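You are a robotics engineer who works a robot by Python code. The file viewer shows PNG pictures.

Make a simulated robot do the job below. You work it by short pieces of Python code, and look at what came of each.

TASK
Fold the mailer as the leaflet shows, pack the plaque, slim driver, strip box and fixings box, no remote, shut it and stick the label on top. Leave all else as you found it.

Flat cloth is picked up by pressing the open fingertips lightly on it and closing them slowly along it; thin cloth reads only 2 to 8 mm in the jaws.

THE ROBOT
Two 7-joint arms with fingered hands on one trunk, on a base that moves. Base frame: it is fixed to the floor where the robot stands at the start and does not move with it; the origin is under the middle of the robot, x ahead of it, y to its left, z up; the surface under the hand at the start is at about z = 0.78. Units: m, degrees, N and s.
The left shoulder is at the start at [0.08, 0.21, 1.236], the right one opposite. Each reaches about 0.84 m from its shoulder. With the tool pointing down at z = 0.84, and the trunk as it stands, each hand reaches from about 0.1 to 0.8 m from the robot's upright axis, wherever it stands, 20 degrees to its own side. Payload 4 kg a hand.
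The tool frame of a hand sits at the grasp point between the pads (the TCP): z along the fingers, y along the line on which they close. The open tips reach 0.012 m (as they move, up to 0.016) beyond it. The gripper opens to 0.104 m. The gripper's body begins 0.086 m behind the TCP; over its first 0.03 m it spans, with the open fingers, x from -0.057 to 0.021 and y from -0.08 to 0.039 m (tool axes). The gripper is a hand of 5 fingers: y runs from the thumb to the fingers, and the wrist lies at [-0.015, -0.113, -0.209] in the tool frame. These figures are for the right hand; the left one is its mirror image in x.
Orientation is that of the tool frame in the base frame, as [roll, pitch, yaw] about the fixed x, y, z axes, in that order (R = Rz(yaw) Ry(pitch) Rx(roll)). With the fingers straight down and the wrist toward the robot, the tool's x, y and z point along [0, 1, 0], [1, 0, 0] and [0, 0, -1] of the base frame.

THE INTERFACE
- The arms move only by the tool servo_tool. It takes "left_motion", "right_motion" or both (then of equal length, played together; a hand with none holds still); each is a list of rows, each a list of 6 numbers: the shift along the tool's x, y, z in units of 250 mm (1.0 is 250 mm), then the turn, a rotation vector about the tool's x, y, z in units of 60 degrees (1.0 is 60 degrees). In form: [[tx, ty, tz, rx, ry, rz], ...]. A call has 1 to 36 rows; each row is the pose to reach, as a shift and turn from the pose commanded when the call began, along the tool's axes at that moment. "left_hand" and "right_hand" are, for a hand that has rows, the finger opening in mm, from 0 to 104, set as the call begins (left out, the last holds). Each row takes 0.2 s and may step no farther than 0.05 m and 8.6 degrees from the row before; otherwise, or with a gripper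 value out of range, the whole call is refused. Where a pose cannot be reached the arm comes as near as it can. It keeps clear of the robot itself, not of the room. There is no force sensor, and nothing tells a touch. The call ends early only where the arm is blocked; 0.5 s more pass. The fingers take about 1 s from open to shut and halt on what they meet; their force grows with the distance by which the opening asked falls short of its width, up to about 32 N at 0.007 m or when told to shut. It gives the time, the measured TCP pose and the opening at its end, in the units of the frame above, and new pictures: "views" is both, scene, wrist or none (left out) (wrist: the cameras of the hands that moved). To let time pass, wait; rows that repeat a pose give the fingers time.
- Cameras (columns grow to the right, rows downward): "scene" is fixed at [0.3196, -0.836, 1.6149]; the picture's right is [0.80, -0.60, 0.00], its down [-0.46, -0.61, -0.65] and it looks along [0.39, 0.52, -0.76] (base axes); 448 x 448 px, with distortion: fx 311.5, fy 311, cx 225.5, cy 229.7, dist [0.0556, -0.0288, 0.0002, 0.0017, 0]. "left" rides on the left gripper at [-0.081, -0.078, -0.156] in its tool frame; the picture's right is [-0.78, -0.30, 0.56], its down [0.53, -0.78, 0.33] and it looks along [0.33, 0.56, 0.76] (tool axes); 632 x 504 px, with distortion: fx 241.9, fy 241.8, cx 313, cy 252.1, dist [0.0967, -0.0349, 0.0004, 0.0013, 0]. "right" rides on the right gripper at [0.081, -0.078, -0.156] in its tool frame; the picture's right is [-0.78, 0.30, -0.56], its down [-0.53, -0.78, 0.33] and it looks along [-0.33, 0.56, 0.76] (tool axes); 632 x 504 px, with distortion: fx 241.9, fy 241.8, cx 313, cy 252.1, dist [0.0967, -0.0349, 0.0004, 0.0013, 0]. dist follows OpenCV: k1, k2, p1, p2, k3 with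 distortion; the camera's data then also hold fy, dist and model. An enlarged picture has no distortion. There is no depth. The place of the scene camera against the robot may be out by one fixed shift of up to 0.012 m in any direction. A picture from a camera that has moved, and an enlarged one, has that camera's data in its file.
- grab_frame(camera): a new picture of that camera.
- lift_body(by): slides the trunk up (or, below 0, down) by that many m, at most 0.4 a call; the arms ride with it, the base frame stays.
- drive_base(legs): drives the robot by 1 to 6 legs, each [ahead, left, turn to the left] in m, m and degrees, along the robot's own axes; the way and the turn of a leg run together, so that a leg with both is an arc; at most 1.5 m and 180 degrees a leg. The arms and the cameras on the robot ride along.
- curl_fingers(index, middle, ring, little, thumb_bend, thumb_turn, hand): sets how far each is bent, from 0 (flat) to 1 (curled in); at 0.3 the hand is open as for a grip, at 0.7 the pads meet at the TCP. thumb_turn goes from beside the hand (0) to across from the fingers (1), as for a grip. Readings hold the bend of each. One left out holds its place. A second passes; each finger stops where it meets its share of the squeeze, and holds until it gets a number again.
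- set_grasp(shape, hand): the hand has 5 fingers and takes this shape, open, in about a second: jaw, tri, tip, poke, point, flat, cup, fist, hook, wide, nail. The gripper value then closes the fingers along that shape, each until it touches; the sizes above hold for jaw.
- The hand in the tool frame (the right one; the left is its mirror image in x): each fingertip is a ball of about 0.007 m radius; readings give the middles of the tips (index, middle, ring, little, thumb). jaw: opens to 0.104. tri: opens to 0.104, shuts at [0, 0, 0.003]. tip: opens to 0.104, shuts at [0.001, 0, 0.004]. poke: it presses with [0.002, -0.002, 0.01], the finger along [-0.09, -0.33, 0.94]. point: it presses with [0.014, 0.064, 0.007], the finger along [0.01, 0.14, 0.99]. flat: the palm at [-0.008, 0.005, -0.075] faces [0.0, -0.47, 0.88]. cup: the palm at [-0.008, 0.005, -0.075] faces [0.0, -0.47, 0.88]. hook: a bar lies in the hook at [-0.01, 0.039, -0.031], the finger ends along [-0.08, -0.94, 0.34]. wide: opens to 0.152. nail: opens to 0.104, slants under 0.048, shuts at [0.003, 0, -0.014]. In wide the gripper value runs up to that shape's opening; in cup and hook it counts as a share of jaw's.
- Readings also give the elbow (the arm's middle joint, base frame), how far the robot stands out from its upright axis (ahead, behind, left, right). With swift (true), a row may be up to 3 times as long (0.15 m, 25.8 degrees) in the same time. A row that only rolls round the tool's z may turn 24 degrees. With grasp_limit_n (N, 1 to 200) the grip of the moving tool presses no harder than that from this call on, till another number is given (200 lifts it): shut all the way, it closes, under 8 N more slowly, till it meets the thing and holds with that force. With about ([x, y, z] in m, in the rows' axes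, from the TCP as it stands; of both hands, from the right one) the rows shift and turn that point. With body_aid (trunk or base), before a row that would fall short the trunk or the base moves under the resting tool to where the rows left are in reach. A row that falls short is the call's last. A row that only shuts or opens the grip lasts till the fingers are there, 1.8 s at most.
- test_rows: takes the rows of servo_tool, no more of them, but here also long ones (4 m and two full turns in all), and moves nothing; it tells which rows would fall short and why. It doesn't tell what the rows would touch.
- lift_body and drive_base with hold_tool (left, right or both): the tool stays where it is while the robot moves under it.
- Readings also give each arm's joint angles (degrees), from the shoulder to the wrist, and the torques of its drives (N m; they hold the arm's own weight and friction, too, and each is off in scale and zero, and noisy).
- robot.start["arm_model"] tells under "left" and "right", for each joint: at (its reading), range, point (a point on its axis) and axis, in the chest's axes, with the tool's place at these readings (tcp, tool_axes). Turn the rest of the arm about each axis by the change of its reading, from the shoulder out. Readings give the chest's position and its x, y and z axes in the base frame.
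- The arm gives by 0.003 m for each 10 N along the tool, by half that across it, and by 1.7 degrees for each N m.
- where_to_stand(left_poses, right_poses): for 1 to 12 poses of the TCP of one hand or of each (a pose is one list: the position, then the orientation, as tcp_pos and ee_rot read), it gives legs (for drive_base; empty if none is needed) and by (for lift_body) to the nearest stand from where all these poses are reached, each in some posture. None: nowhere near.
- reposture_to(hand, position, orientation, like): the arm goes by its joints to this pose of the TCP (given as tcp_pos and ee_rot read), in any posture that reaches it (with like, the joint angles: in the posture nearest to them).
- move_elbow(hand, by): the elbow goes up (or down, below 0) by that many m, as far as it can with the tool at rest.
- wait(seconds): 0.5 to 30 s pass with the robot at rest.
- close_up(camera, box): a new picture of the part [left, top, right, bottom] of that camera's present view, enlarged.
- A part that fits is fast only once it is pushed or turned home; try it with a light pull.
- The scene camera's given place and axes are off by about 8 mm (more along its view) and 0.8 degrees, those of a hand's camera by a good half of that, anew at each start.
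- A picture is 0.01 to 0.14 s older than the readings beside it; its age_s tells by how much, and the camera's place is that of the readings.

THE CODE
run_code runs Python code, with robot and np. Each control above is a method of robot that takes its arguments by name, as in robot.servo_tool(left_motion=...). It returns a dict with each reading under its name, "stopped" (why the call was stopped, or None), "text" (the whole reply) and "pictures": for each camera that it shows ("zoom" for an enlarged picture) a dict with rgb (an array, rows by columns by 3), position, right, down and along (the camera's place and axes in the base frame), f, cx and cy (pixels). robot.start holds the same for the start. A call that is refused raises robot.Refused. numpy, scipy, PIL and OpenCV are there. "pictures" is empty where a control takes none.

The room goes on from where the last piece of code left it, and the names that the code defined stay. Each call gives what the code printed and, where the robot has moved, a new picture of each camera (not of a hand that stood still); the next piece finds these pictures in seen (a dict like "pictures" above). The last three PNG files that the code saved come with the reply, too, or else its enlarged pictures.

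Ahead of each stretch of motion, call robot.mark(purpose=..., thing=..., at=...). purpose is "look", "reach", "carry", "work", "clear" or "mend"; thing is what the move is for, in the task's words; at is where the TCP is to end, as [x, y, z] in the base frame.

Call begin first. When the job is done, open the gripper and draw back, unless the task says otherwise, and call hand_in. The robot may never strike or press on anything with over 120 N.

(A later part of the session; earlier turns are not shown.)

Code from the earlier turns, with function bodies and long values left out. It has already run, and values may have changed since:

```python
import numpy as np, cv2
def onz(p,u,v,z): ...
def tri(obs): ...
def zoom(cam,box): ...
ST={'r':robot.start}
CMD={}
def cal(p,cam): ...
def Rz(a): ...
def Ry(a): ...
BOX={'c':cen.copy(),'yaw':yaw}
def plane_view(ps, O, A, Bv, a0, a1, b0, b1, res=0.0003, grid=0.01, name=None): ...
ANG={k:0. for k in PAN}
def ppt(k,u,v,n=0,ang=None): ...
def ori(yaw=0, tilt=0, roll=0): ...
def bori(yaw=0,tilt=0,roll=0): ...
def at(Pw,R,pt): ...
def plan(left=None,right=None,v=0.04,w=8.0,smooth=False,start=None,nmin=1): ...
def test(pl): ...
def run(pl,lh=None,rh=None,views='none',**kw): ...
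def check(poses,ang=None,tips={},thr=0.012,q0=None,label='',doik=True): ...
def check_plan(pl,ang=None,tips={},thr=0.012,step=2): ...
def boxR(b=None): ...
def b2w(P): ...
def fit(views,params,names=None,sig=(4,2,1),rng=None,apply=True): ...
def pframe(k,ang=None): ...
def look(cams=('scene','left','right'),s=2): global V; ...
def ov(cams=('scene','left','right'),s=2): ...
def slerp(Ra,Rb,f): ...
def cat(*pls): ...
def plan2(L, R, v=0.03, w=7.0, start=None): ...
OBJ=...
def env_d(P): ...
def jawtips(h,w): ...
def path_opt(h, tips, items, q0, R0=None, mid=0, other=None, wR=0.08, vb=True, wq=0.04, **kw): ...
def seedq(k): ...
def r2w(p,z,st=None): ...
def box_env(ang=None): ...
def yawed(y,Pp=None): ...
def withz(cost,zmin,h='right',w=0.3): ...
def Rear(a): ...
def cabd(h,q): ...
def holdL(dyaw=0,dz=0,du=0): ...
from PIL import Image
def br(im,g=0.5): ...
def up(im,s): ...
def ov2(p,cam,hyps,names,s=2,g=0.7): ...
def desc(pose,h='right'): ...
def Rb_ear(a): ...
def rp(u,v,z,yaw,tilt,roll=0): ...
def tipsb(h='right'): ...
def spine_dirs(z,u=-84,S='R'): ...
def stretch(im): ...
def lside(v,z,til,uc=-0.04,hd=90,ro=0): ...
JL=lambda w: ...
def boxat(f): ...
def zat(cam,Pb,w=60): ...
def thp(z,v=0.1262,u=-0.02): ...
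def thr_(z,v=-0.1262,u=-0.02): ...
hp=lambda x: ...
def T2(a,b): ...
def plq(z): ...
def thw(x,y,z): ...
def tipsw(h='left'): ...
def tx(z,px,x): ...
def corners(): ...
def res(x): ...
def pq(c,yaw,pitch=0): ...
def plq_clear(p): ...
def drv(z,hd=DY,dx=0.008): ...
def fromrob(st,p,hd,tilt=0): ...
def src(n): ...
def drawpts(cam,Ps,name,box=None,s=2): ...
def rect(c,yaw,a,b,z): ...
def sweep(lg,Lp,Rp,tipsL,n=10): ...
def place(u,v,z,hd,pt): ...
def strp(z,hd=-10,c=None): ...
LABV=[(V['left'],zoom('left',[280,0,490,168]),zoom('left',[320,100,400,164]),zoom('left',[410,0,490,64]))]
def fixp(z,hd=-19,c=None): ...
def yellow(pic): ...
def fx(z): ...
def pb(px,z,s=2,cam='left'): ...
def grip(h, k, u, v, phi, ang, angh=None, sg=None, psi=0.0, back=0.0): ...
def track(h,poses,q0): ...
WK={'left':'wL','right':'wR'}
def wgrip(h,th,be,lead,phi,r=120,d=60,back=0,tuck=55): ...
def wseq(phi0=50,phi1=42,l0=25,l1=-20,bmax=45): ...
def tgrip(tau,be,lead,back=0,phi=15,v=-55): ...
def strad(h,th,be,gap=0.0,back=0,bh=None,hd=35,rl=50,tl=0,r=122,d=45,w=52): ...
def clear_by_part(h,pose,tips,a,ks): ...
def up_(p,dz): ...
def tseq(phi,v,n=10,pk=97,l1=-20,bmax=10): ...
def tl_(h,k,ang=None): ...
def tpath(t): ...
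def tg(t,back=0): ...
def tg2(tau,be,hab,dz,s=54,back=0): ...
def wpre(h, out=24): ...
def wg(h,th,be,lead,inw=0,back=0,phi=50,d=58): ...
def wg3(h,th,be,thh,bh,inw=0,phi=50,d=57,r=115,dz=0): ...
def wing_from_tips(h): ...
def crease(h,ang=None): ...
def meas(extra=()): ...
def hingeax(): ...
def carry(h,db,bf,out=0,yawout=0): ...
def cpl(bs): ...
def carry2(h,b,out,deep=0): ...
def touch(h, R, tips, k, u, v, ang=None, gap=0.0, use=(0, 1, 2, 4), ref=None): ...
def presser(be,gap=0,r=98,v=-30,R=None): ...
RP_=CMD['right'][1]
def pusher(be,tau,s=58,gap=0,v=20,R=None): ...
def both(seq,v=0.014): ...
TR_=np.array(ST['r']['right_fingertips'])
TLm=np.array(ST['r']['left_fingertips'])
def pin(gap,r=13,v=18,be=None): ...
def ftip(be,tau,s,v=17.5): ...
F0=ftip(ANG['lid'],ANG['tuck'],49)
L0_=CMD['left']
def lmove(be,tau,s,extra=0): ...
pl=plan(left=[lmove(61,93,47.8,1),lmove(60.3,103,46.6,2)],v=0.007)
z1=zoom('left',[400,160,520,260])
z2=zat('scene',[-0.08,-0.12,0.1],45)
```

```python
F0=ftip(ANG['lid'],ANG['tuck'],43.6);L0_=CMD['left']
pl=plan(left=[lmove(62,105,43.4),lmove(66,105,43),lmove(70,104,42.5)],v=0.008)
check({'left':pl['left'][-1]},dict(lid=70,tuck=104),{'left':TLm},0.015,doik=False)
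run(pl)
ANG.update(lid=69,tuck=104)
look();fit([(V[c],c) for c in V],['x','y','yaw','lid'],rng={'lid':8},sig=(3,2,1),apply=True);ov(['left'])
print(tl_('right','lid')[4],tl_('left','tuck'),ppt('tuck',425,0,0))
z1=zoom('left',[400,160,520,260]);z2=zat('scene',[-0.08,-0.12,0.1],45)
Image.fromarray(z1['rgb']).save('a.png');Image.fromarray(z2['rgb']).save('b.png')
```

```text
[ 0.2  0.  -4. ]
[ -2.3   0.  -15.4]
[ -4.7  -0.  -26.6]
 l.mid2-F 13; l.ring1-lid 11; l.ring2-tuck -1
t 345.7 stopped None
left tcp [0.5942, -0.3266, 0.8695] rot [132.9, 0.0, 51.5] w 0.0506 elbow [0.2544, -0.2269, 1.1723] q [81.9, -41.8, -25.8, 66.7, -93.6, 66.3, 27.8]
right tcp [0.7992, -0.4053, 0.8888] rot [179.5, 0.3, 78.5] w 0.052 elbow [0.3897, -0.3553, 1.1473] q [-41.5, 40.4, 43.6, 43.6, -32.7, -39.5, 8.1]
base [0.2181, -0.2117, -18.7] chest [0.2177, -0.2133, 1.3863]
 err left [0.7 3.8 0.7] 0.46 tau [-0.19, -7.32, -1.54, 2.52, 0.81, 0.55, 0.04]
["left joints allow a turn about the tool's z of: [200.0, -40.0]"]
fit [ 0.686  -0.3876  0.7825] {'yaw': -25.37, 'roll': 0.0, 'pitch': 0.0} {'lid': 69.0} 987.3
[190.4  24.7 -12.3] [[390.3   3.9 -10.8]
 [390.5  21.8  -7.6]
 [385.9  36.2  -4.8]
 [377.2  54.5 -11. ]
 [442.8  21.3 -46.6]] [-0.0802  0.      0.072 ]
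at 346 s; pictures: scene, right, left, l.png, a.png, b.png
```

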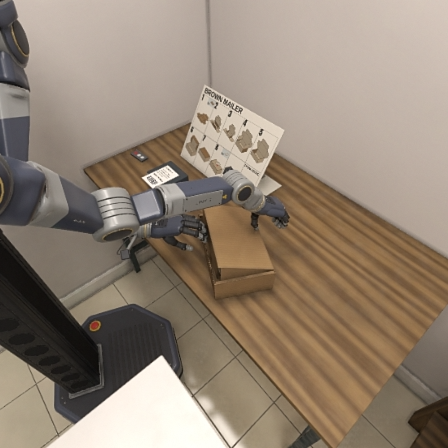

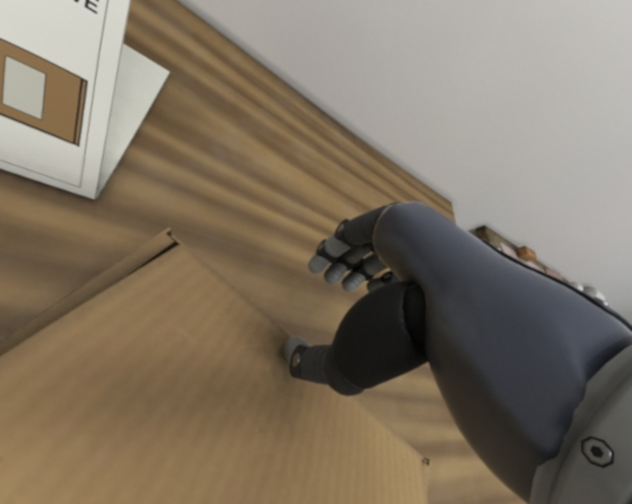

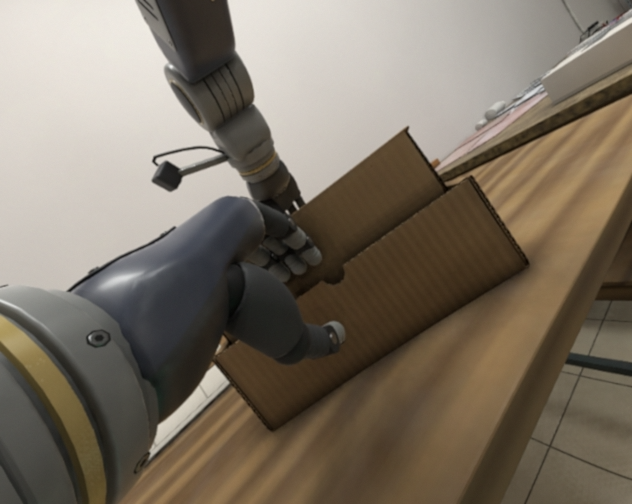

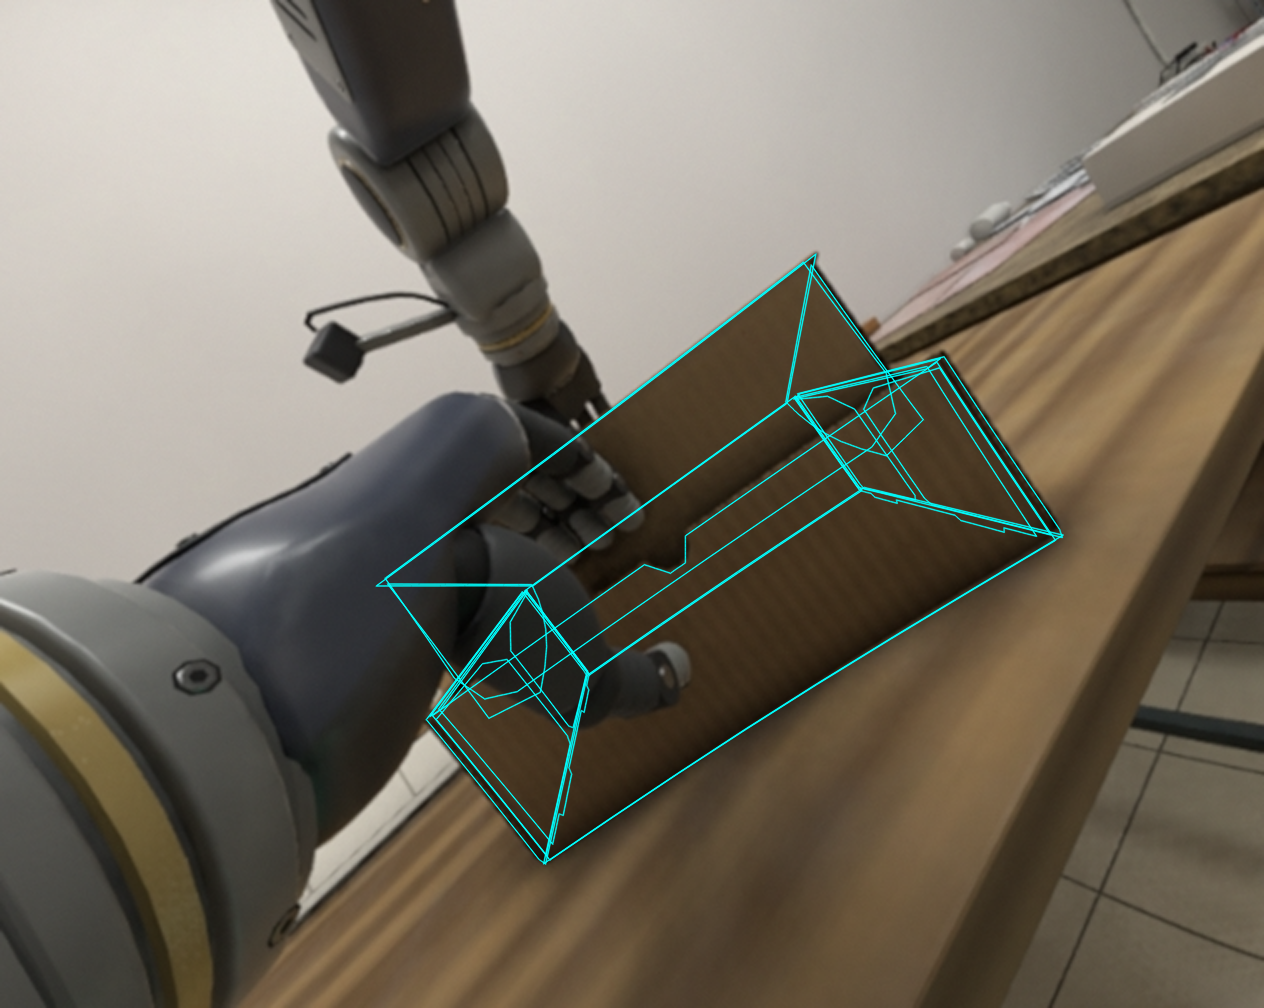

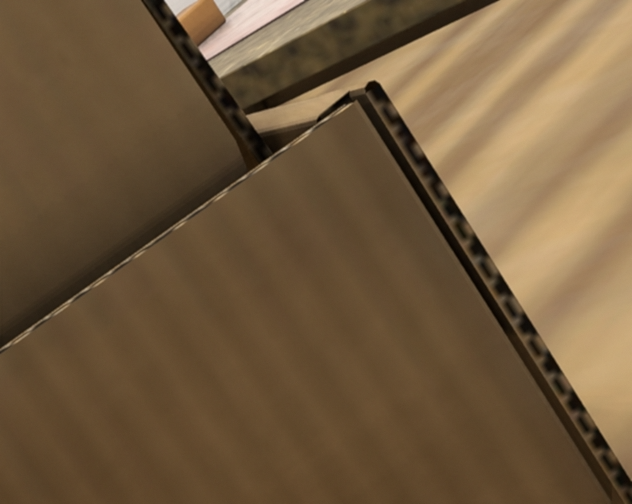

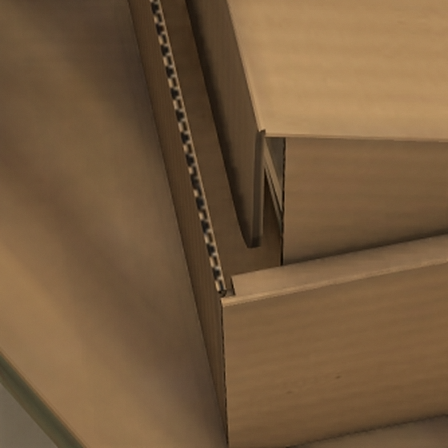

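```python
RP2=bori(10,5,0)
def pr2(be,gap=0,r=140,v=0): return touch('right',RP2,TR_,'lid',174.8+r,v,dict(lid=be),gap+1.5,use=(4,))
c=CMD['left'];Rb_=boxR()
Lw=[(c[0]+Rb_@np.array([-0.006,0,0]),c[1]),(c[0]+Rb_@np.array([-0.018,0.003,0.003]),c[1]),(c[0]+Rb_@np.array([-0.035,0.02,0.012]),c[1]),(c[0]+Rb_@np.array([-0.04,0.035,0.018]),c[1]),(c[0]+Rb_@np.array([-0.045,0.05,0.025]),c[1]),(c[0]+Rb_@np.array([-0.05,0.07,0.03]),c[1])]
Rw=[up_(CMD['right'],0.008)+(0.008,),touch('right',slerp(RP_,RP2,0.3),TR_,'lid',174.8+40,18,dict(lid=69),12,use=(4,))+(0.04,),pr2(69,7,r=135)+(0.04,),pr2(74)+(0.015,),pr2(82)+(0.015,),pr2(88)+(0.012,)]
pl=plan2(Lw,Rw,v=0.03,w=7)
print(len(pl['left']))
check_plan(pl,lambda f:dict(lid=np.interp(f,[0,0.5,1],[69,69,88]),tuck=np.interp(f,[0,0.5,1],[102,102,91])),{'left':TLm,'right':TR_},0.012,step=1)
t=test(pl)
if t['text'].startswith('every'):
    robot.mark(purpose='work',thing='mailer lid: press shut',at=[float(x) for x in pr2(90)[0]])
    run(pl)
    ANG.update(lid=87,tuck=92)
    look();fit([(V[c],c) for c in V],['x','y','yaw','lid'],names=['base','F','B','oL','oR','sL','sR','lid'],rng={'lid':8},sig=(3,2,1),apply=True)
    print(tl_('right','lid'),tipsb('right').round(1))
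    z1=zoom('left',[330,140,560,325]);z2=zat('scene',[-0.0,-0.06,0.09],90)
```

```text
8
0 l q[82, -42, -26, 66, -94, 66, 28] el[0.25, -0.23, 1.17]; l.mid2-F 12; l.mid2-tuck 4; r q[-42, 40, 44, 45, -32, -41, 7] el[0.38, -0.35, 1.15]; r.th1-lid 0; LR arm-arm 48
1 l q[79, -43, -22, 69, -94, 68, 29] el[0.25, -0.22, 1.18]; r q[-50, 33, 46, 60, -29, -46, 9] el[0.34, -0.35, 1.13]; r.th1-lid 11; LR arm-arm 29
2 l q[78, -43, -21, 71, -94, 69, 30] el[0.24, -0.22, 1.18]; r q[-59, 25, 47, 72, -27, -50, 14] el[0.3, -0.35, 1.11]; r.th1-lid 9; LR arm-arm 22
3 l q[77, -43, -19, 73, -94, 70, 32] el[0.24, -0.22, 1.18]; r q[-68, 17, 47, 82, -27, -55, 21] el[0.26, -0.37, 1.1]; r.th1-lid 8; LR arm-arm 36
4 l q[76, -43, -18, 74, -94, 71, 34] el[0.24, -0.22, 1.18]; r q[-70, 15, 47, 83, -27, -54, 25] el[0.25, -0.38, 1.09]; r.th1-lid 1; LR arm-arm 45
5 l q[75, -42, -17, 76, -95, 72, 36] el[0.23, -0.22, 1.18]; r q[-71, 13, 47, 81, -28, -52, 27] el[0.25, -0.38, 1.09]; r.th1-lid 0; LR arm-arm 52
6 l q[75, -42, -16, 78, -95, 73, 38] el[0.23, -0.21, 1.18]; r q[-72, 13, 47, 80, -28, -50, 29] el[0.24, -0.39, 1.09]; r.th1-lid -1; LR arm-arm 57
7 l q[74, -41, -14, 80, -95, 74, 41] el[0.23, -0.21, 1.17]; r q[-72, 12, 47, 78, -29, -48, 31] el[0.24, -0.39, 1.09]; r.th1-lid 1; LR mid0-cam 59
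every row is in reach
left fingertips at the last pose, as now bent (base frame): [[0.595, -0.265, 0.919], [0.606, -0.252, 0.919], [0.614, -0.238, 0.923], [0.618, -0.221, 0.933], [0.564, -0.232, 0.873]]
right fingertips at the last pose, as now bent (base frame): [[0.706, -0.377, 0.889], [0.701, -0.394, 0.889], [0.697, -0.409, 0.893], [0.694, -0.425, 0.906], [0.642, -0.366, 0.886]]
t 347.8 stopped None
left tcp [0.5802, -0.2446, 0.8997] rot [133.1, 0.1, 51.1] w 0.0506 elbow [0.234, -0.211, 1.1693] q [74.0, -41.1, -14.2, 80.8, -95.2, 74.2, 41.2]
right tcp [0.6719, -0.3747, 0.8904] rot [175.1, 0.5, 74.8] w 0.0495 elbow [0.2446, -0.3923, 1.0889] q [-69.9, 11.7, 44.4, 78.0, -29.0, -49.1, 31.5]
base [0.2181, -0.2118, -18.7] chest [0.2182, -0.213, 1.386]
 err left [1.9 1.1 0.9] 0.15 tau [-0.86, -6.32, -0.75, 3.34, 1.29, 0.79, 0.05]
 err right [ 0.3  0.1 -0.9] 0.54 tau [-0.13, 4.27, -1.63, 4.1, 0.01, 0.47, -0.09]
["left joints allow a turn about the tool's z of: [140.0, -100.0]", "right joints allow a turn about the tool's z of: [120.0, -160.0]"]
fit [ 0.6872 -0.3863  0.7825] {'yaw': -24.75, 'roll': 0.0, 'pitch': 0.0} {'lid': 88.5} 1164.5
[[252.6  15.6 -16.2]
 [247.9  -1.4 -16.2]
 [246.3 -18.2 -21.1]
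 [242.4 -32.9 -32.9]
 [314.2  -1.4  -9.3]] [[ 11.   15.6 106.4]
 [ 15.7  -1.4 106.2]
 [ 17.5 -18.2 111.1]
 [ 21.9 -32.9 122.7]
 [-50.8  -1.4 102.2]]
at 348 s; pictures: scene, right, left, 1034_zoom.png, 1035_zoom.png
```

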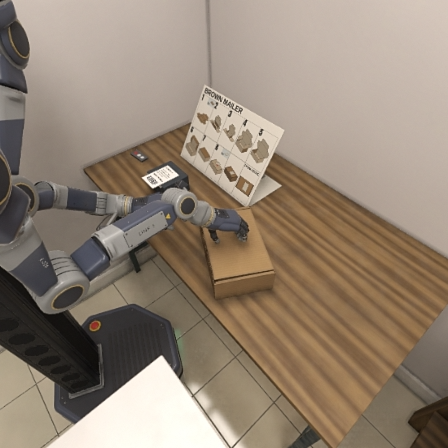

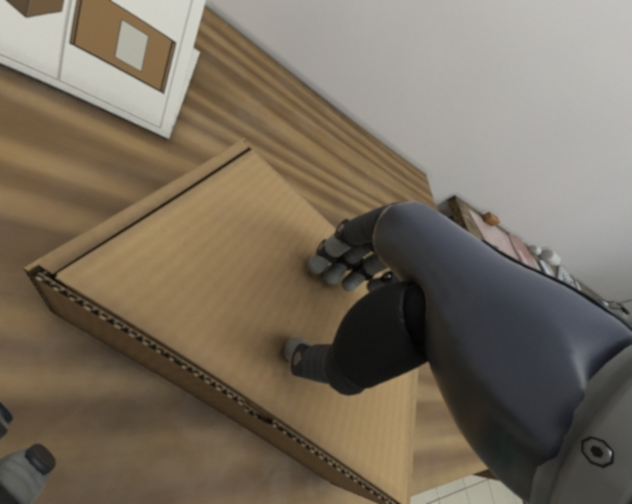

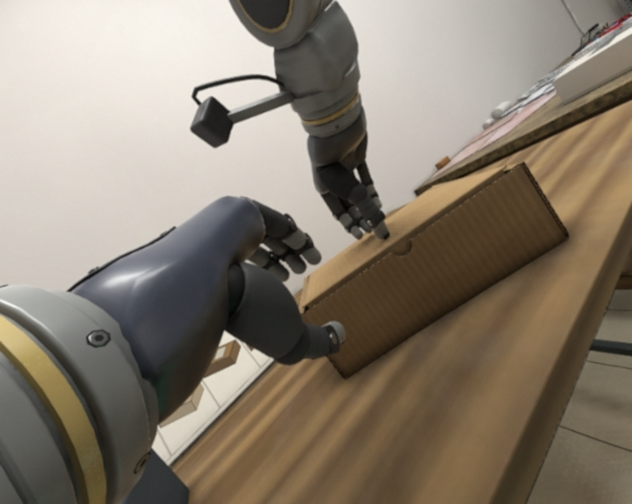

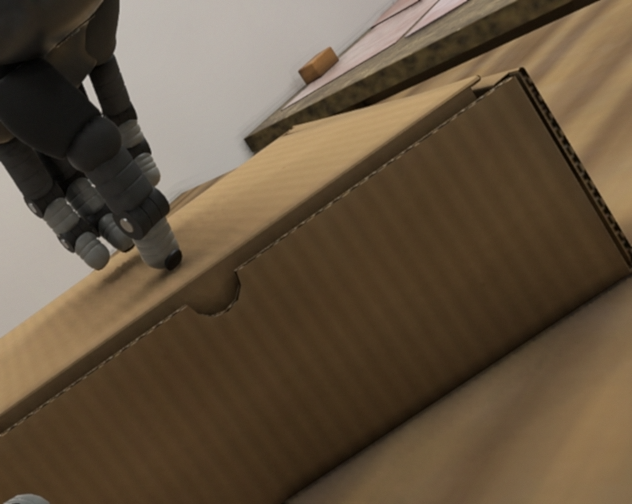

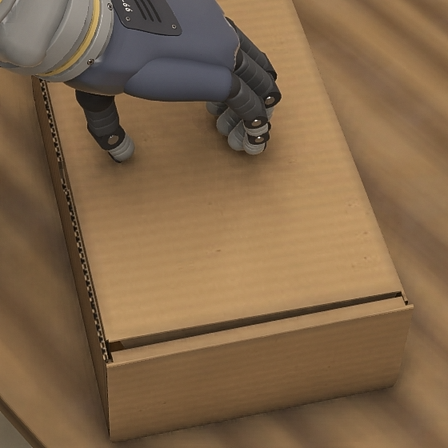

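```python
run(plan(right=[up_(CMD['right'],-0.0065)],v=0.004))
LIDN=['base','F','B','oL','oR','sL','sR','lid']
look();fit([(V[c],c) for c in V],['x','y','yaw','lid'],names=LIDN,rng={'lid':3},sig=(2,1),apply=True)
print(tl_('right','lid'),tipsb('right').round(1))
z1=zoom('left',[330,140,560,325]);z2=zat('scene',[-0.0,-0.06,0.09],90);z3=zoom('right',[0,120,280,344])
```

```text
t 348.7 stopped None
left tcp [0.5798, -0.245, 0.8998] rot [133.1, 0.1, 51.1] w 0.0506 elbow [0.234, -0.211, 1.1693] q [74.0, -41.1, -14.1, 80.8, -95.1, 74.2, 41.1]
right tcp [0.6729, -0.3754, 0.8832] rot [175.2, 0.3, 74.9] w 0.0516 elbow [0.2463, -0.3901, 1.0875] q [-69.5, 11.9, 44.4, 76.6, -29.3, -47.8, 31.8]
base [0.2181, -0.2117, -18.7] chest [0.218, -0.2132, 1.386]
 err right [ 1.3 -0.6 -1.6] 0.45 tau [-0.92, 3.87, -1.7, 4.63, -0.07, 0.67, -0.01]
["right joints allow a turn about the tool's z of: [120.0, -150.0]"]
fit [ 0.686  -0.3875  0.7825] {'yaw': -25.0, 'roll': 0.0, 'pitch': 0.0} {'lid': 90.8} 1316.4
[[250.2  17.1 -12. ]
 [245.4   0.  -11.7]
 [243.5 -16.7 -16.6]
 [239.  -31.4 -28.2]
 [313.5   0.2  -6.2]] [[ 12.6  17.1  99.2]
 [ 17.5   0.   98.9]
 [ 19.4 -16.7 103.7]
 [ 23.9 -31.4 115.3]
 [-50.7   0.2  93.6]]
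at 349 s; pictures: scene, right, 1041_zoom.png, 1042_zoom.png, 1043_zoom.png
```

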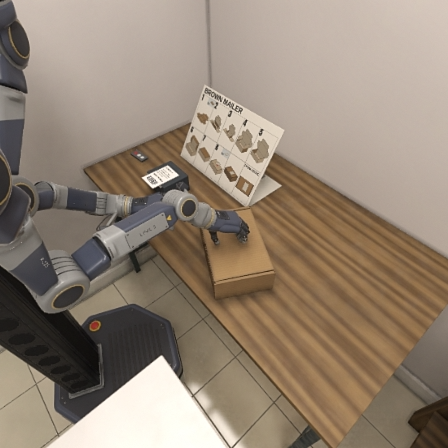

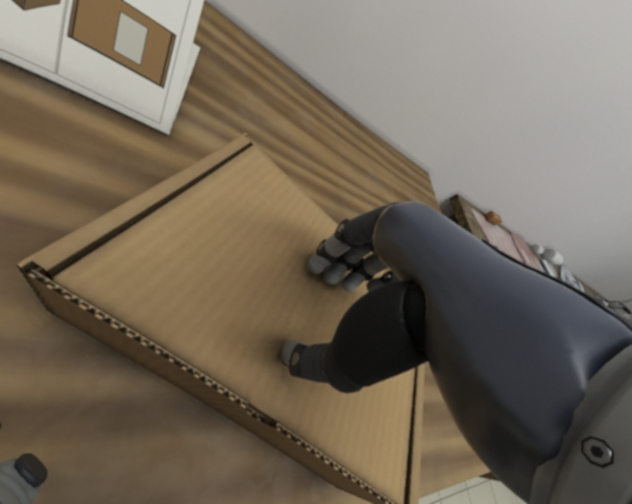

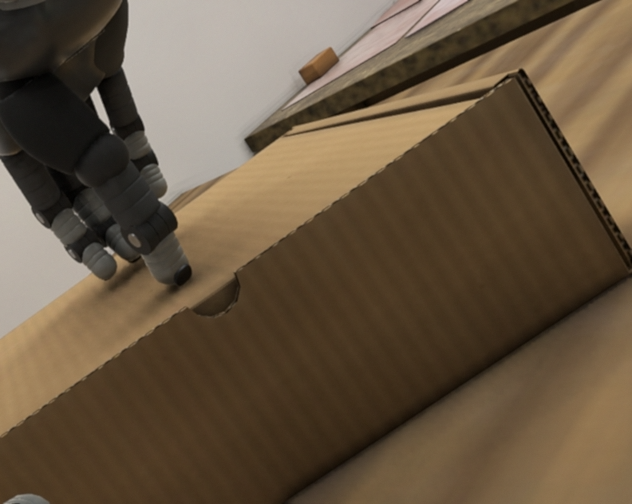

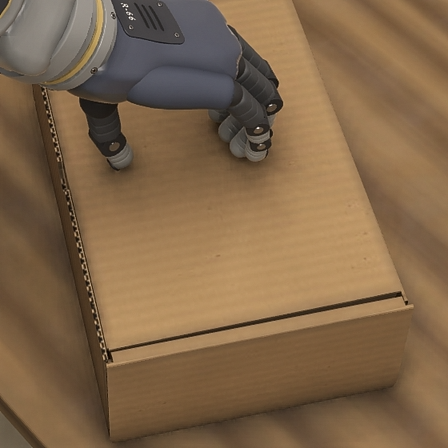

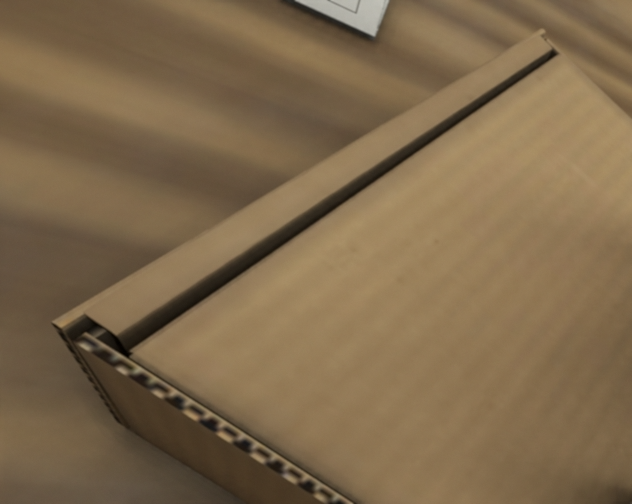

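```python
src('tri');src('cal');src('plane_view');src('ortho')
zs=zoom('scene',[135,152,195,207]);Image.fromarray(zs['rgb']).save('a.png')
zr=zoom('right',[40,-0,200,128]);Image.fromarray(zr['rgb']).save('b.png')
zq=cal(LABV[0][1],'left')
for px in [(71,274),(248,68),(566,114),(290,404)]:
    print([onz(zq,px[0],px[1],z).round(4).tolist() for z in (0.853,0.857)])
zl=zoom('scene',[205,150,275,215]);Image.fromarray(zl['rgb']).save('c.png')
```

```text
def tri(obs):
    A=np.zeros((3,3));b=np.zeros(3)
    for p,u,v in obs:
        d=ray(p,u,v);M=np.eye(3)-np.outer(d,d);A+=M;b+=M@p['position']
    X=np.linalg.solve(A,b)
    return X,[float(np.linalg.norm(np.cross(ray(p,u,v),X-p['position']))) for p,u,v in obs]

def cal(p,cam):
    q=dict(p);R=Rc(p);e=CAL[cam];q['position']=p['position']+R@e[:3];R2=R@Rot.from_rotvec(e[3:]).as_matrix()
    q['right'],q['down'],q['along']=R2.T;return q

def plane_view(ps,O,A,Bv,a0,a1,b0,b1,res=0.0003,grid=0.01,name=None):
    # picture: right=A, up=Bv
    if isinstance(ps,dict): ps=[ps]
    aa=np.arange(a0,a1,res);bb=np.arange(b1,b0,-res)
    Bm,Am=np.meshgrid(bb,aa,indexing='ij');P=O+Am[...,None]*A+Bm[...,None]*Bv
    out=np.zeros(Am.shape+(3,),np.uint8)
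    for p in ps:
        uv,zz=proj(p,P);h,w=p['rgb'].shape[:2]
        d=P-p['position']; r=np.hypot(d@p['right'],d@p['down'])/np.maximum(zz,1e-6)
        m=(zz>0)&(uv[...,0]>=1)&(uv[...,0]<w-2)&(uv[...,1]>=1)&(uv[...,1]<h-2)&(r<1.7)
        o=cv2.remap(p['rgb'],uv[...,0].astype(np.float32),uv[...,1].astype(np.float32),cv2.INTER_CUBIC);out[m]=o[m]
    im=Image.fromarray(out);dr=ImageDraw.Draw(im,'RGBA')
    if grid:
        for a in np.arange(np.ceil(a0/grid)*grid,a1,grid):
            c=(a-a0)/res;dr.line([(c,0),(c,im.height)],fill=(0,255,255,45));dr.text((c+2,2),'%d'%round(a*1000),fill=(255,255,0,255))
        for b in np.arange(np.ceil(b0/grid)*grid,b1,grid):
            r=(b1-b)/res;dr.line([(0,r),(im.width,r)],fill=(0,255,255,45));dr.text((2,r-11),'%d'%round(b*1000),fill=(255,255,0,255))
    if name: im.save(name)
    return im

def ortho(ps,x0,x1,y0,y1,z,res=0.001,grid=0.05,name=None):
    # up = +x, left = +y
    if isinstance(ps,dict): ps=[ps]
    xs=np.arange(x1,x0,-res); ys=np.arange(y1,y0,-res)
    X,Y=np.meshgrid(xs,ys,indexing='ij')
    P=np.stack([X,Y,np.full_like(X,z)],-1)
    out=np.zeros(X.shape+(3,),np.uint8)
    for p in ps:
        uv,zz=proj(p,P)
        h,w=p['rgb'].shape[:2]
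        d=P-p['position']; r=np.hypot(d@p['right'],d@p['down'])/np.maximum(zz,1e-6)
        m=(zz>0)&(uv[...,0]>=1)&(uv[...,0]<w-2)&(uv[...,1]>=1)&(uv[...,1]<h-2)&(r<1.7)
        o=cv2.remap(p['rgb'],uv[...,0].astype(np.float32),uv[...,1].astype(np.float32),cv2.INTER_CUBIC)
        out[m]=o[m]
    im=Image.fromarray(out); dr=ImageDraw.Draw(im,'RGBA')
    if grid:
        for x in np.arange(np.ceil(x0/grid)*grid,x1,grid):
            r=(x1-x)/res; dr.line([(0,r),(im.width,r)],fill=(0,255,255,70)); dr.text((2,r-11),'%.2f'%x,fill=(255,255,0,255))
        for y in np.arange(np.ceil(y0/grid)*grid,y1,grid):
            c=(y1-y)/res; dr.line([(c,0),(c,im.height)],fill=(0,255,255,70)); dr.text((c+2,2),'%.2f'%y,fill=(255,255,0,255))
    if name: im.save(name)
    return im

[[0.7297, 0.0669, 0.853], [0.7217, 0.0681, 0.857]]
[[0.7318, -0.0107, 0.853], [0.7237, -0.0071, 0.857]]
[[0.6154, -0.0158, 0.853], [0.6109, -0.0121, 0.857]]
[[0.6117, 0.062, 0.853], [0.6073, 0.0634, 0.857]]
at 349 s; pictures: a.png, b.png, c.png
```

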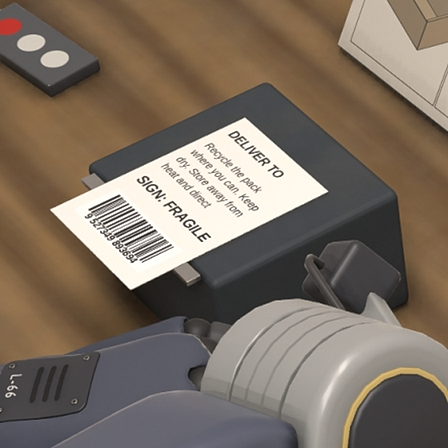

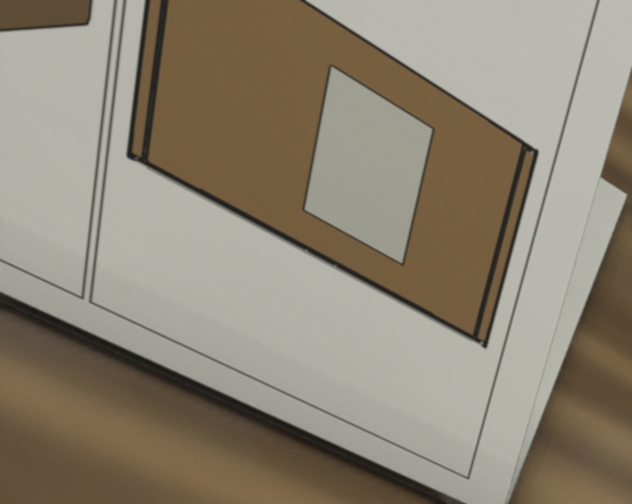

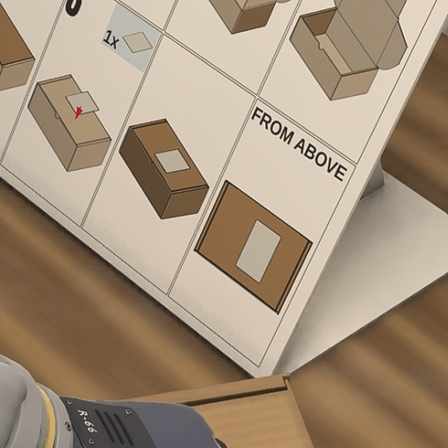

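```python
LF=np.array([[0.872,-0.245,0.782],[0.835,0.18,0.782],[0.977,0.195,1.048],[1.0135,-0.23,1.048]])
A_=LF[0]-LF[1];A_/=np.linalg.norm(A_);B_=LF[3]-LF[0];B_-=A_*(A_@B_);B_/=np.linalg.norm(B_)
zr=zoom('right',[50,0,170,96]);zs2=zoom('scene',[230,168,262,200])
im1=plane_view(cal(zs2,'scene'),LF[0],A_,B_,-0.105,0.0,0.02,0.135,res=0.0002,grid=0)
im2=plane_view(cal(zr,'right'),LF[0],A_,B_,-0.105,0.0,0.02,0.135,res=0.0002,grid=0)
Image.fromarray(np.hstack([np.array(im1),np.array(im2)])).save('a.png')
Image.fromarray(zs2['rgb']).resize((896,896),Image.BICUBIC).save('b.png')
zs3=zoom('scene',[205,155,245,195]);Image.fromarray(zs3['rgb']).resize((896,896),Image.BICUBIC).save('c.png')
```

```text
at 349 s; pictures: a.png, b.png, c.png
```

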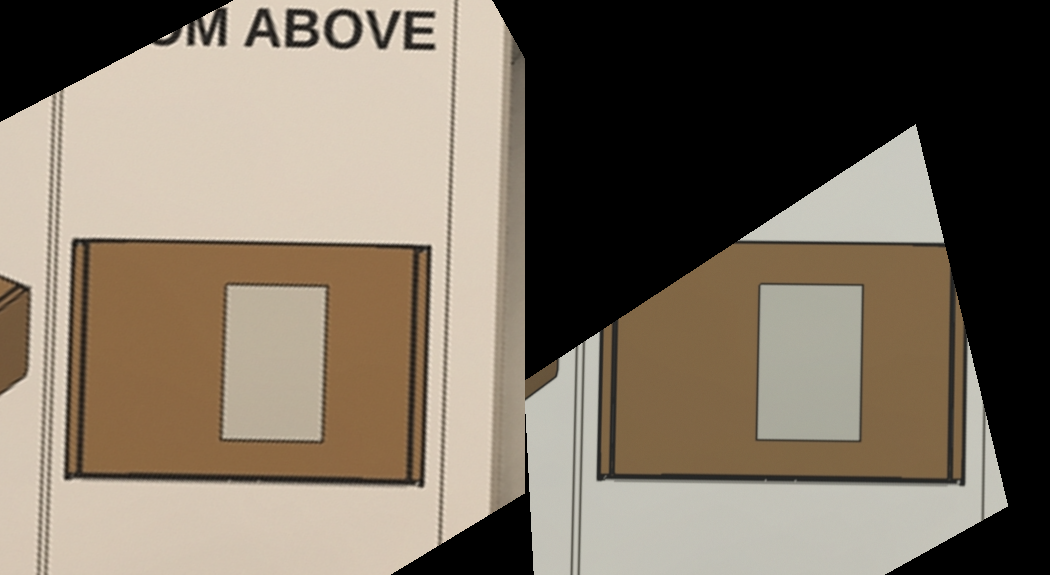

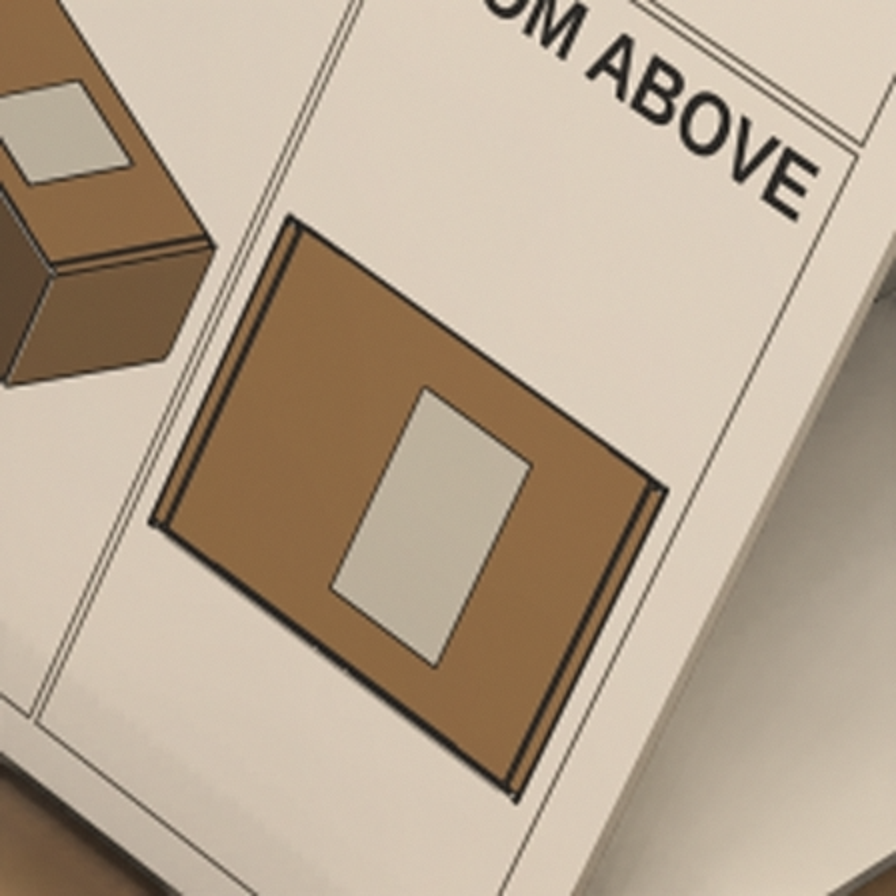

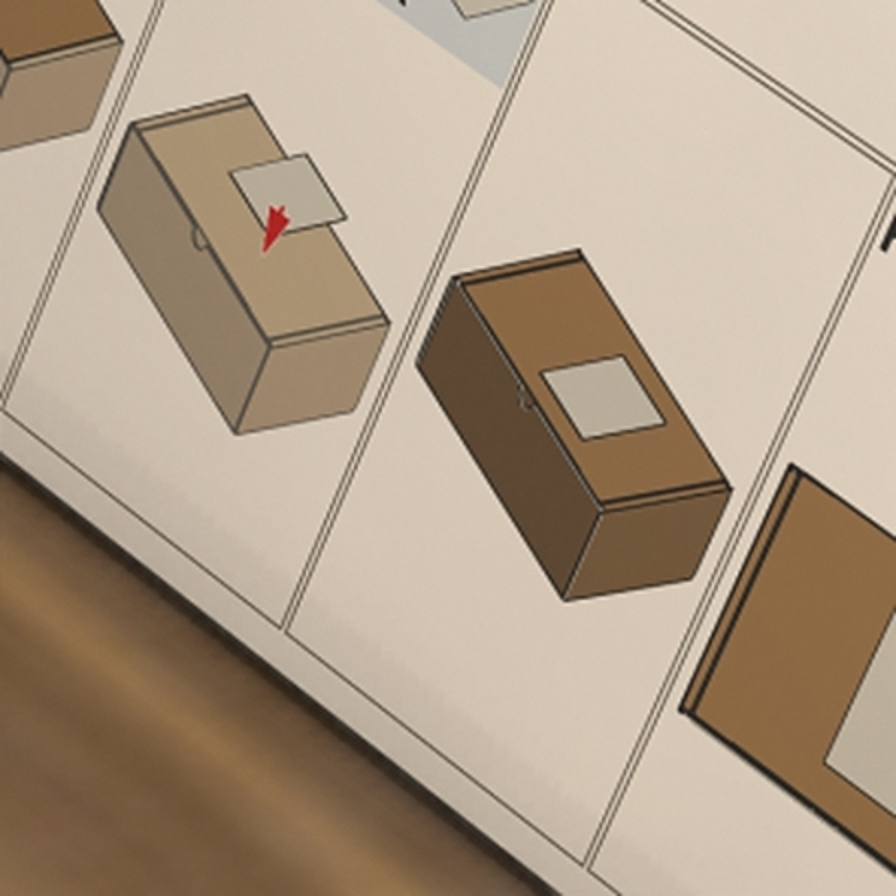

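```python
zsq=cal(zs,'scene')
LC_=[]
for a,b in zip([(71,274),(248,68),(566,114),(290,404)],[(247,118),(329,192),(132,290),(50,209)]):
    X,e=tri([(zq,*a),(zsq,*b)]);LC_.append(X);print(X.round(4),np.round(e,4))
# size check from the hand camera alone
for z in (0.853,0.855,0.857,0.859):
    C=np.array([onz(zq,*px,z) for px in [(71,274),(248,68),(566,114),(290,404)]]);print(z,[round(np.linalg.norm(C[i]-C[(i+1)%4])*1000,1) for i in range(4)],C.mean(0).round(4))
z2q=cal(LABV[0][2],'left');z3q=cal(LABV[0][3],'left')
print('bar top edges',[onz(z2q,*px,0.8545).round(4) for px in [(146,288),(186,311),(274,217),(425,303)]],[onz(z3q,*px,0.8545).round(4) for px in [(283,132),(350,140),(246,250),(477,287)]])
```

```text
[0.7241 0.0675 0.8553] [0.0005 0.0005]
[ 0.7265 -0.0086  0.8553] [0.0003 0.0003]
[ 0.6126 -0.0137  0.8552] [0.0002 0.0002]
[0.6087 0.0629 0.8556] [0. 0.]
0.853 [np.float64(77.6), np.float64(116.5), np.float64(78.0), np.float64(118.2)] [0.6722 0.0256 0.853 ]
0.855 [np.float64(76.4), np.float64(114.7), np.float64(76.8), np.float64(116.3)] [0.669  0.0268 0.855 ]
0.857 [np.float64(75.2), np.float64(112.9), np.float64(75.6), np.float64(114.5)] [0.6659 0.0281 0.857 ]
0.859 [np.float64(74.0), np.float64(111.1), np.float64(74.3), np.float64(112.7)] [0.6628 0.0293 0.859 ]
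bar top edges [array([0.6405, 0.0763, 0.8545]), array([0.6335, 0.0757, 0.8545]), array([0.6339, 0.0641, 0.8545]), array([0.6103, 0.0628, 0.8545])] [array([ 0.6451, -0.024 ,  0.8545]), array([ 0.6377, -0.0242,  0.8545]), array([ 0.6375, -0.0134,  0.8545]), array([ 0.6137, -0.0142,  0.8545])]
at 349 s; pictures: none, as the robot has not moved
```

```python
LC_=np.array(LC_);LAB=LC_.mean(0);ex=(LC_[0]+LC_[1]-LC_[2]-LC_[3]);LY=np.degrees(np.arctan2(ex[1],ex[0]));print(LAB,LY)
OBJ['dispb']=([0.701,0.029,0.816],2.4,[0.058,0.061,0.037])
_envA=env_d
def lab(inn,tilt=62,hd=-12,dz=0,lat=0):
    P=LAB+Rz(LY)@np.array([-0.0573+inn/1e3,lat/1e3,dz/1e3]);return at(P,ori(LY+hd,tilt,0),[0,0,0.0035])
T30={h:jawtips(h,30) for h in WK}
Rhov=(b2w([0.075,-0.035,0.165]),bori(22,0,0))
for tilt,hd in ((65,0),(62,-12),(58,-15),(55,-20)):
    G_=lab(14,tilt,hd);pre=lab(-22,tilt,hd)
    pl=plan(left=[(np.array([0.565,-0.09,0.89]),slerp(CMD['left'][1],pre[1],0.6)),pre,G_],right=[up_(CMD['right'],0.02),Rhov],v=0.045,w=8)
    Pp=b2w([-0.043,-0.02,0.122]);Rpl=Rz(BOX['yaw'])@Ry(18)@ori(hd,90,0)
    pl2=plan(left=[lab(0,tilt,hd,50),(Pp+np.array([0,0,0.05]),Rpl),(Pp,Rpl)],v=0.049,w=8.4,start={'left':G_})
    pl2['right']=[Rhov]*len(pl2['left'])
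    print(tilt,hd,len(pl['left']),len(pl2['left']));test(cat(pl,pl2))
    q=track('left',pl['left'],ST['r']['left_joint angles'])[-1];print('  ',q.round());check({'left':G_},None,T30,0.02,{'left':q[:7]})
```

```text
[0.668  0.027  0.8554] 2.424405499018023
65 0 7 11
every row is in reach
left fingertips at the last pose, as now bent (base frame): [[0.65, -0.398, 0.934], [0.657, -0.382, 0.934], [0.661, -0.365, 0.936], [0.658, -0.347, 0.941], [0.633, -0.383, 0.872]]
right fingertips at the last pose, as now bent (base frame): [[0.773, -0.446, 0.943], [0.772, -0.463, 0.943], [0.771, -0.479, 0.947], [0.774, -0.495, 0.959], [0.706, -0.448, 0.943]]
   [ 84. -13.   2.  41. -62.  90.  25.   0.]
 l q[84, -13, 2, 41, -62, 90, 25] el[0.32, -0.12, 1.1]; l.th1-disp -15; l.mid2-dispb 17
62 -12 7 11
every row is in reach
left fingertips at the last pose, as now bent (base frame): [[0.648, -0.398, 0.934], [0.658, -0.384, 0.933], [0.666, -0.368, 0.934], [0.666, -0.349, 0.939], [0.633, -0.384, 0.872]]
right fingertips at the last pose, as now bent (base frame): [[0.773, -0.446, 0.943], [0.772, -0.463, 0.943], [0.771, -0.479, 0.947], [0.774, -0.495, 0.959], [0.706, -0.448, 0.943]]
   [ 75.  -8.  12.  42. -74.  92.  34.   0.]
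 l q[75, -8, 12, 42, -74, 92, 34] el[0.33, -0.09, 1.09]; l.th1-disp -14; l.mid2-dispb 15
58 -15 7 11
every row is in reach
left fingertips at the last pose, as now bent (base frame): [[0.648, -0.398, 0.934], [0.659, -0.385, 0.933], [0.667, -0.369, 0.934], [0.668, -0.35, 0.938], [0.633, -0.384, 0.872]]
right fingertips at the last pose, as now bent (base frame): [[0.773, -0.446, 0.943], [0.772, -0.463, 0.943], [0.771, -0.479, 0.947], [0.774, -0.495, 0.959], [0.706, -0.448, 0.943]]
   [ 74. -10.  12.  48. -78.  89.  38.   0.]
 l q[74, -10, 12, 48, -78, 89, 38] el[0.32, -0.1, 1.09]; l.th1-disp -13; l.mid2-dispb 14
55 -20 7 11
every row is in reach
left fingertips at the last pose, as now bent (base frame): [[0.647, -0.398, 0.934], [0.659, -0.385, 0.932], [0.669, -0.371, 0.933], [0.672, -0.352, 0.937], [0.633, -0.384, 0.872]]
right fingertips at the last pose, as now bent (base frame): [[0.773, -0.446, 0.943], [0.772, -0.463, 0.943], [0.771, -0.479, 0.947], [0.774, -0.495, 0.959], [0.706, -0.448, 0.943]]
   [ 72.  -8.  15.  50. -84.  90.  42.   0.]
 l q[72, -8, 15, 50, -84, 90, 42] el[0.32, -0.09, 1.09]; l.th1-disp -12; l.mid2-dispb 13
at 349 s; pictures: scene
```

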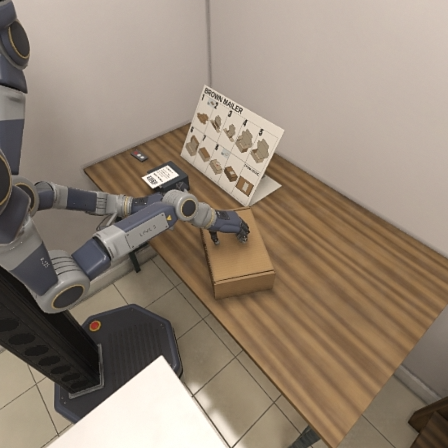

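```python
LT_,LH_=68,-8
robot.mark(purpose='reach',thing='label',at=[float(x) for x in lab(14,LT_,LH_)[0]])
r=robot.set_grasp(shape='tri',hand='left');ST['r']=r;print(r['left_fingertips'],r['left_bend'],r['left_grip_width'])
pre=lab(-20,LT_,LH_)
pl=plan(left=[(np.array([0.56,-0.09,0.885]),slerp(CMD['left'][1],pre[1],0.6)),(pre[0]+np.array([-0.012,-0.012,0.002]),pre[1]),pre+(0.02,)],right=[up_(CMD['right'],0.02)+(0.012,),Rhov+(0.03,)],v=0.045,w=8,smooth=True)
check_plan(pl,None,{'left':T30['left'],'right':TR_},0.02,step=1)
t=test(pl)
if t['text'].startswith('every'):
    run(pl,lh=30)
    print(ST['r']['left_fingertips'],tipsw('left'))
    look();fit([(V[c],c) for c in ('scene','right')],['x','y','yaw','lid'],names=LIDN,rng={'lid':6},sig=(3,2,1),apply=True)
    z2=zat('scene',[-0.0,-0.0,0.09],110);z1=zoom('left',[240,180,440,380])
```

```text
[[-0.0087, 0.0564, 0.0032], [0.0084, 0.0592, 0.0039], [0.0263, -0.0061, -0.0507], [0.0369, -0.0088, -0.0568], [-0.0001, -0.0593, 0.0021]] [0.32, 0.3, 0.92, 0.93, 0.34, 0.97] 0.0967
0 l q[74, -39, -8, 78, -90, 80, 38] el[0.24, -0.21, 1.17]; r q[-70, 12, 44, 78, -29, -49, 31] el[0.24, -0.39, 1.09]; r.th1-lid 9; LR arm-arm 65
1 l q[74, -37, -2, 74, -85, 85, 36] el[0.25, -0.2, 1.16]; r q[-70, 12, 44, 80, -28, -50, 31] el[0.24, -0.39, 1.09]; r.th1-lid 17; LR arm-arm 69
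2 l q[74, -33, 3, 69, -81, 90, 34] el[0.26, -0.19, 1.15]; r q[-69, 12, 44, 81, -26, -52, 27] el[0.24, -0.39, 1.09]; LR arm-arm 75
3 l q[74, -29, 8, 63, -78, 94, 33] el[0.27, -0.17, 1.13]; r q[-67, 14, 45, 82, -22, -53, 20] el[0.25, -0.39, 1.09]; LR arm-arm 81
4 l q[74, -23, 13, 55, -76, 97, 32] el[0.28, -0.15, 1.12]; r q[-63, 16, 45, 81, -19, -54, 11] el[0.27, -0.38, 1.09]; LR arm-arm 92
5 l q[73, -15, 19, 44, -75, 101, 30] el[0.31, -0.12, 1.1]; r q[-57, 20, 46, 80, -15, -55, 1] el[0.29, -0.37, 1.1]; LR arm-arm 113
6 l q[73, -9, 24, 34, -75, 104, 27] el[0.33, -0.1, 1.09]; l.mid2-disp 20; r q[-51, 25, 46, 76, -13, -56, -8] el[0.31, -0.36, 1.11]; LR arm-arm 132
7 l q[72, -7, 24, 32, -76, 103, 27] el[0.33, -0.09, 1.09]; l.mid2-disp 12; r q[-44, 30, 46, 72, -11, -58, -17] el[0.34, -0.36, 1.12]; LR arm-arm 144
every row is in reach
left fingertips at the last pose, as now bent (base frame): [[0.612, 0.014, 0.909], [0.615, 0.032, 0.91], [0.541, 0.055, 0.87], [0.534, 0.067, 0.871], [0.568, 0.027, 0.8]]
right fingertips at the last pose, as now bent (base frame): [[0.773, -0.446, 0.943], [0.772, -0.463, 0.943], [0.771, -0.479, 0.947], [0.774, -0.495, 0.959], [0.708, -0.449, 0.944]]
t 352.5 stopped None
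left tcp [0.5895, 0.0249, 0.8569] rot [112.3, -0.3, 84.5] w 0.0283 elbow [0.3307, -0.0854, 1.092] q [72.6, -7.1, 23.2, 33.4, -75.5, 102.5, 27.3]
right tcp [0.7406, -0.4509, 0.9477] rot [-179.9, 0.3, 87.0] w 0.0496 elbow [0.3408, -0.3661, 1.1167] q [-44.5, 29.5, 45.3, 72.7, -11.1, -58.2, -16.4]
base [0.2181, -0.2117, -18.7] chest [0.2187, -0.2129, 1.3845]
 err left [2.  0.8 0.2] 0.43 tau [-0.51, 0.51, 0.41, 2.13, 0.81, 0.83, -0.03]
 err right [1.4 0.  0.2] 0.32 tau [-0.66, 7.29, -2.87, 5.06, 0.29, 0.96, 0.0]
["left joints allow a turn about the tool's z of: [150.0, -120.0]", "right joints allow a turn about the tool's z of: [110.0, -100.0]"]
[[-0.0084, 0.0221, 0.0032], [0.0096, 0.021, 0.0039], [0.0252, -0.007, -0.0556], [0.0371, -0.0088, -0.0625], [-0.0005, -0.0228, 0.0031]] [[0.6    0.0154 0.8761]
 [0.6019 0.0333 0.8749]
 [0.5381 0.0551 0.8717]
 [0.5322 0.0676 0.8727]
 [0.5837 0.0251 0.8346]]
fit [ 0.686  -0.3877  0.7825] {'yaw': -24.26, 'roll': 0.0, 'pitch': 0.0} {'lid': 90.6} 713.2
at 353 s; pictures: scene, right, left, 1062_zoom.png, 1063_zoom.png
```

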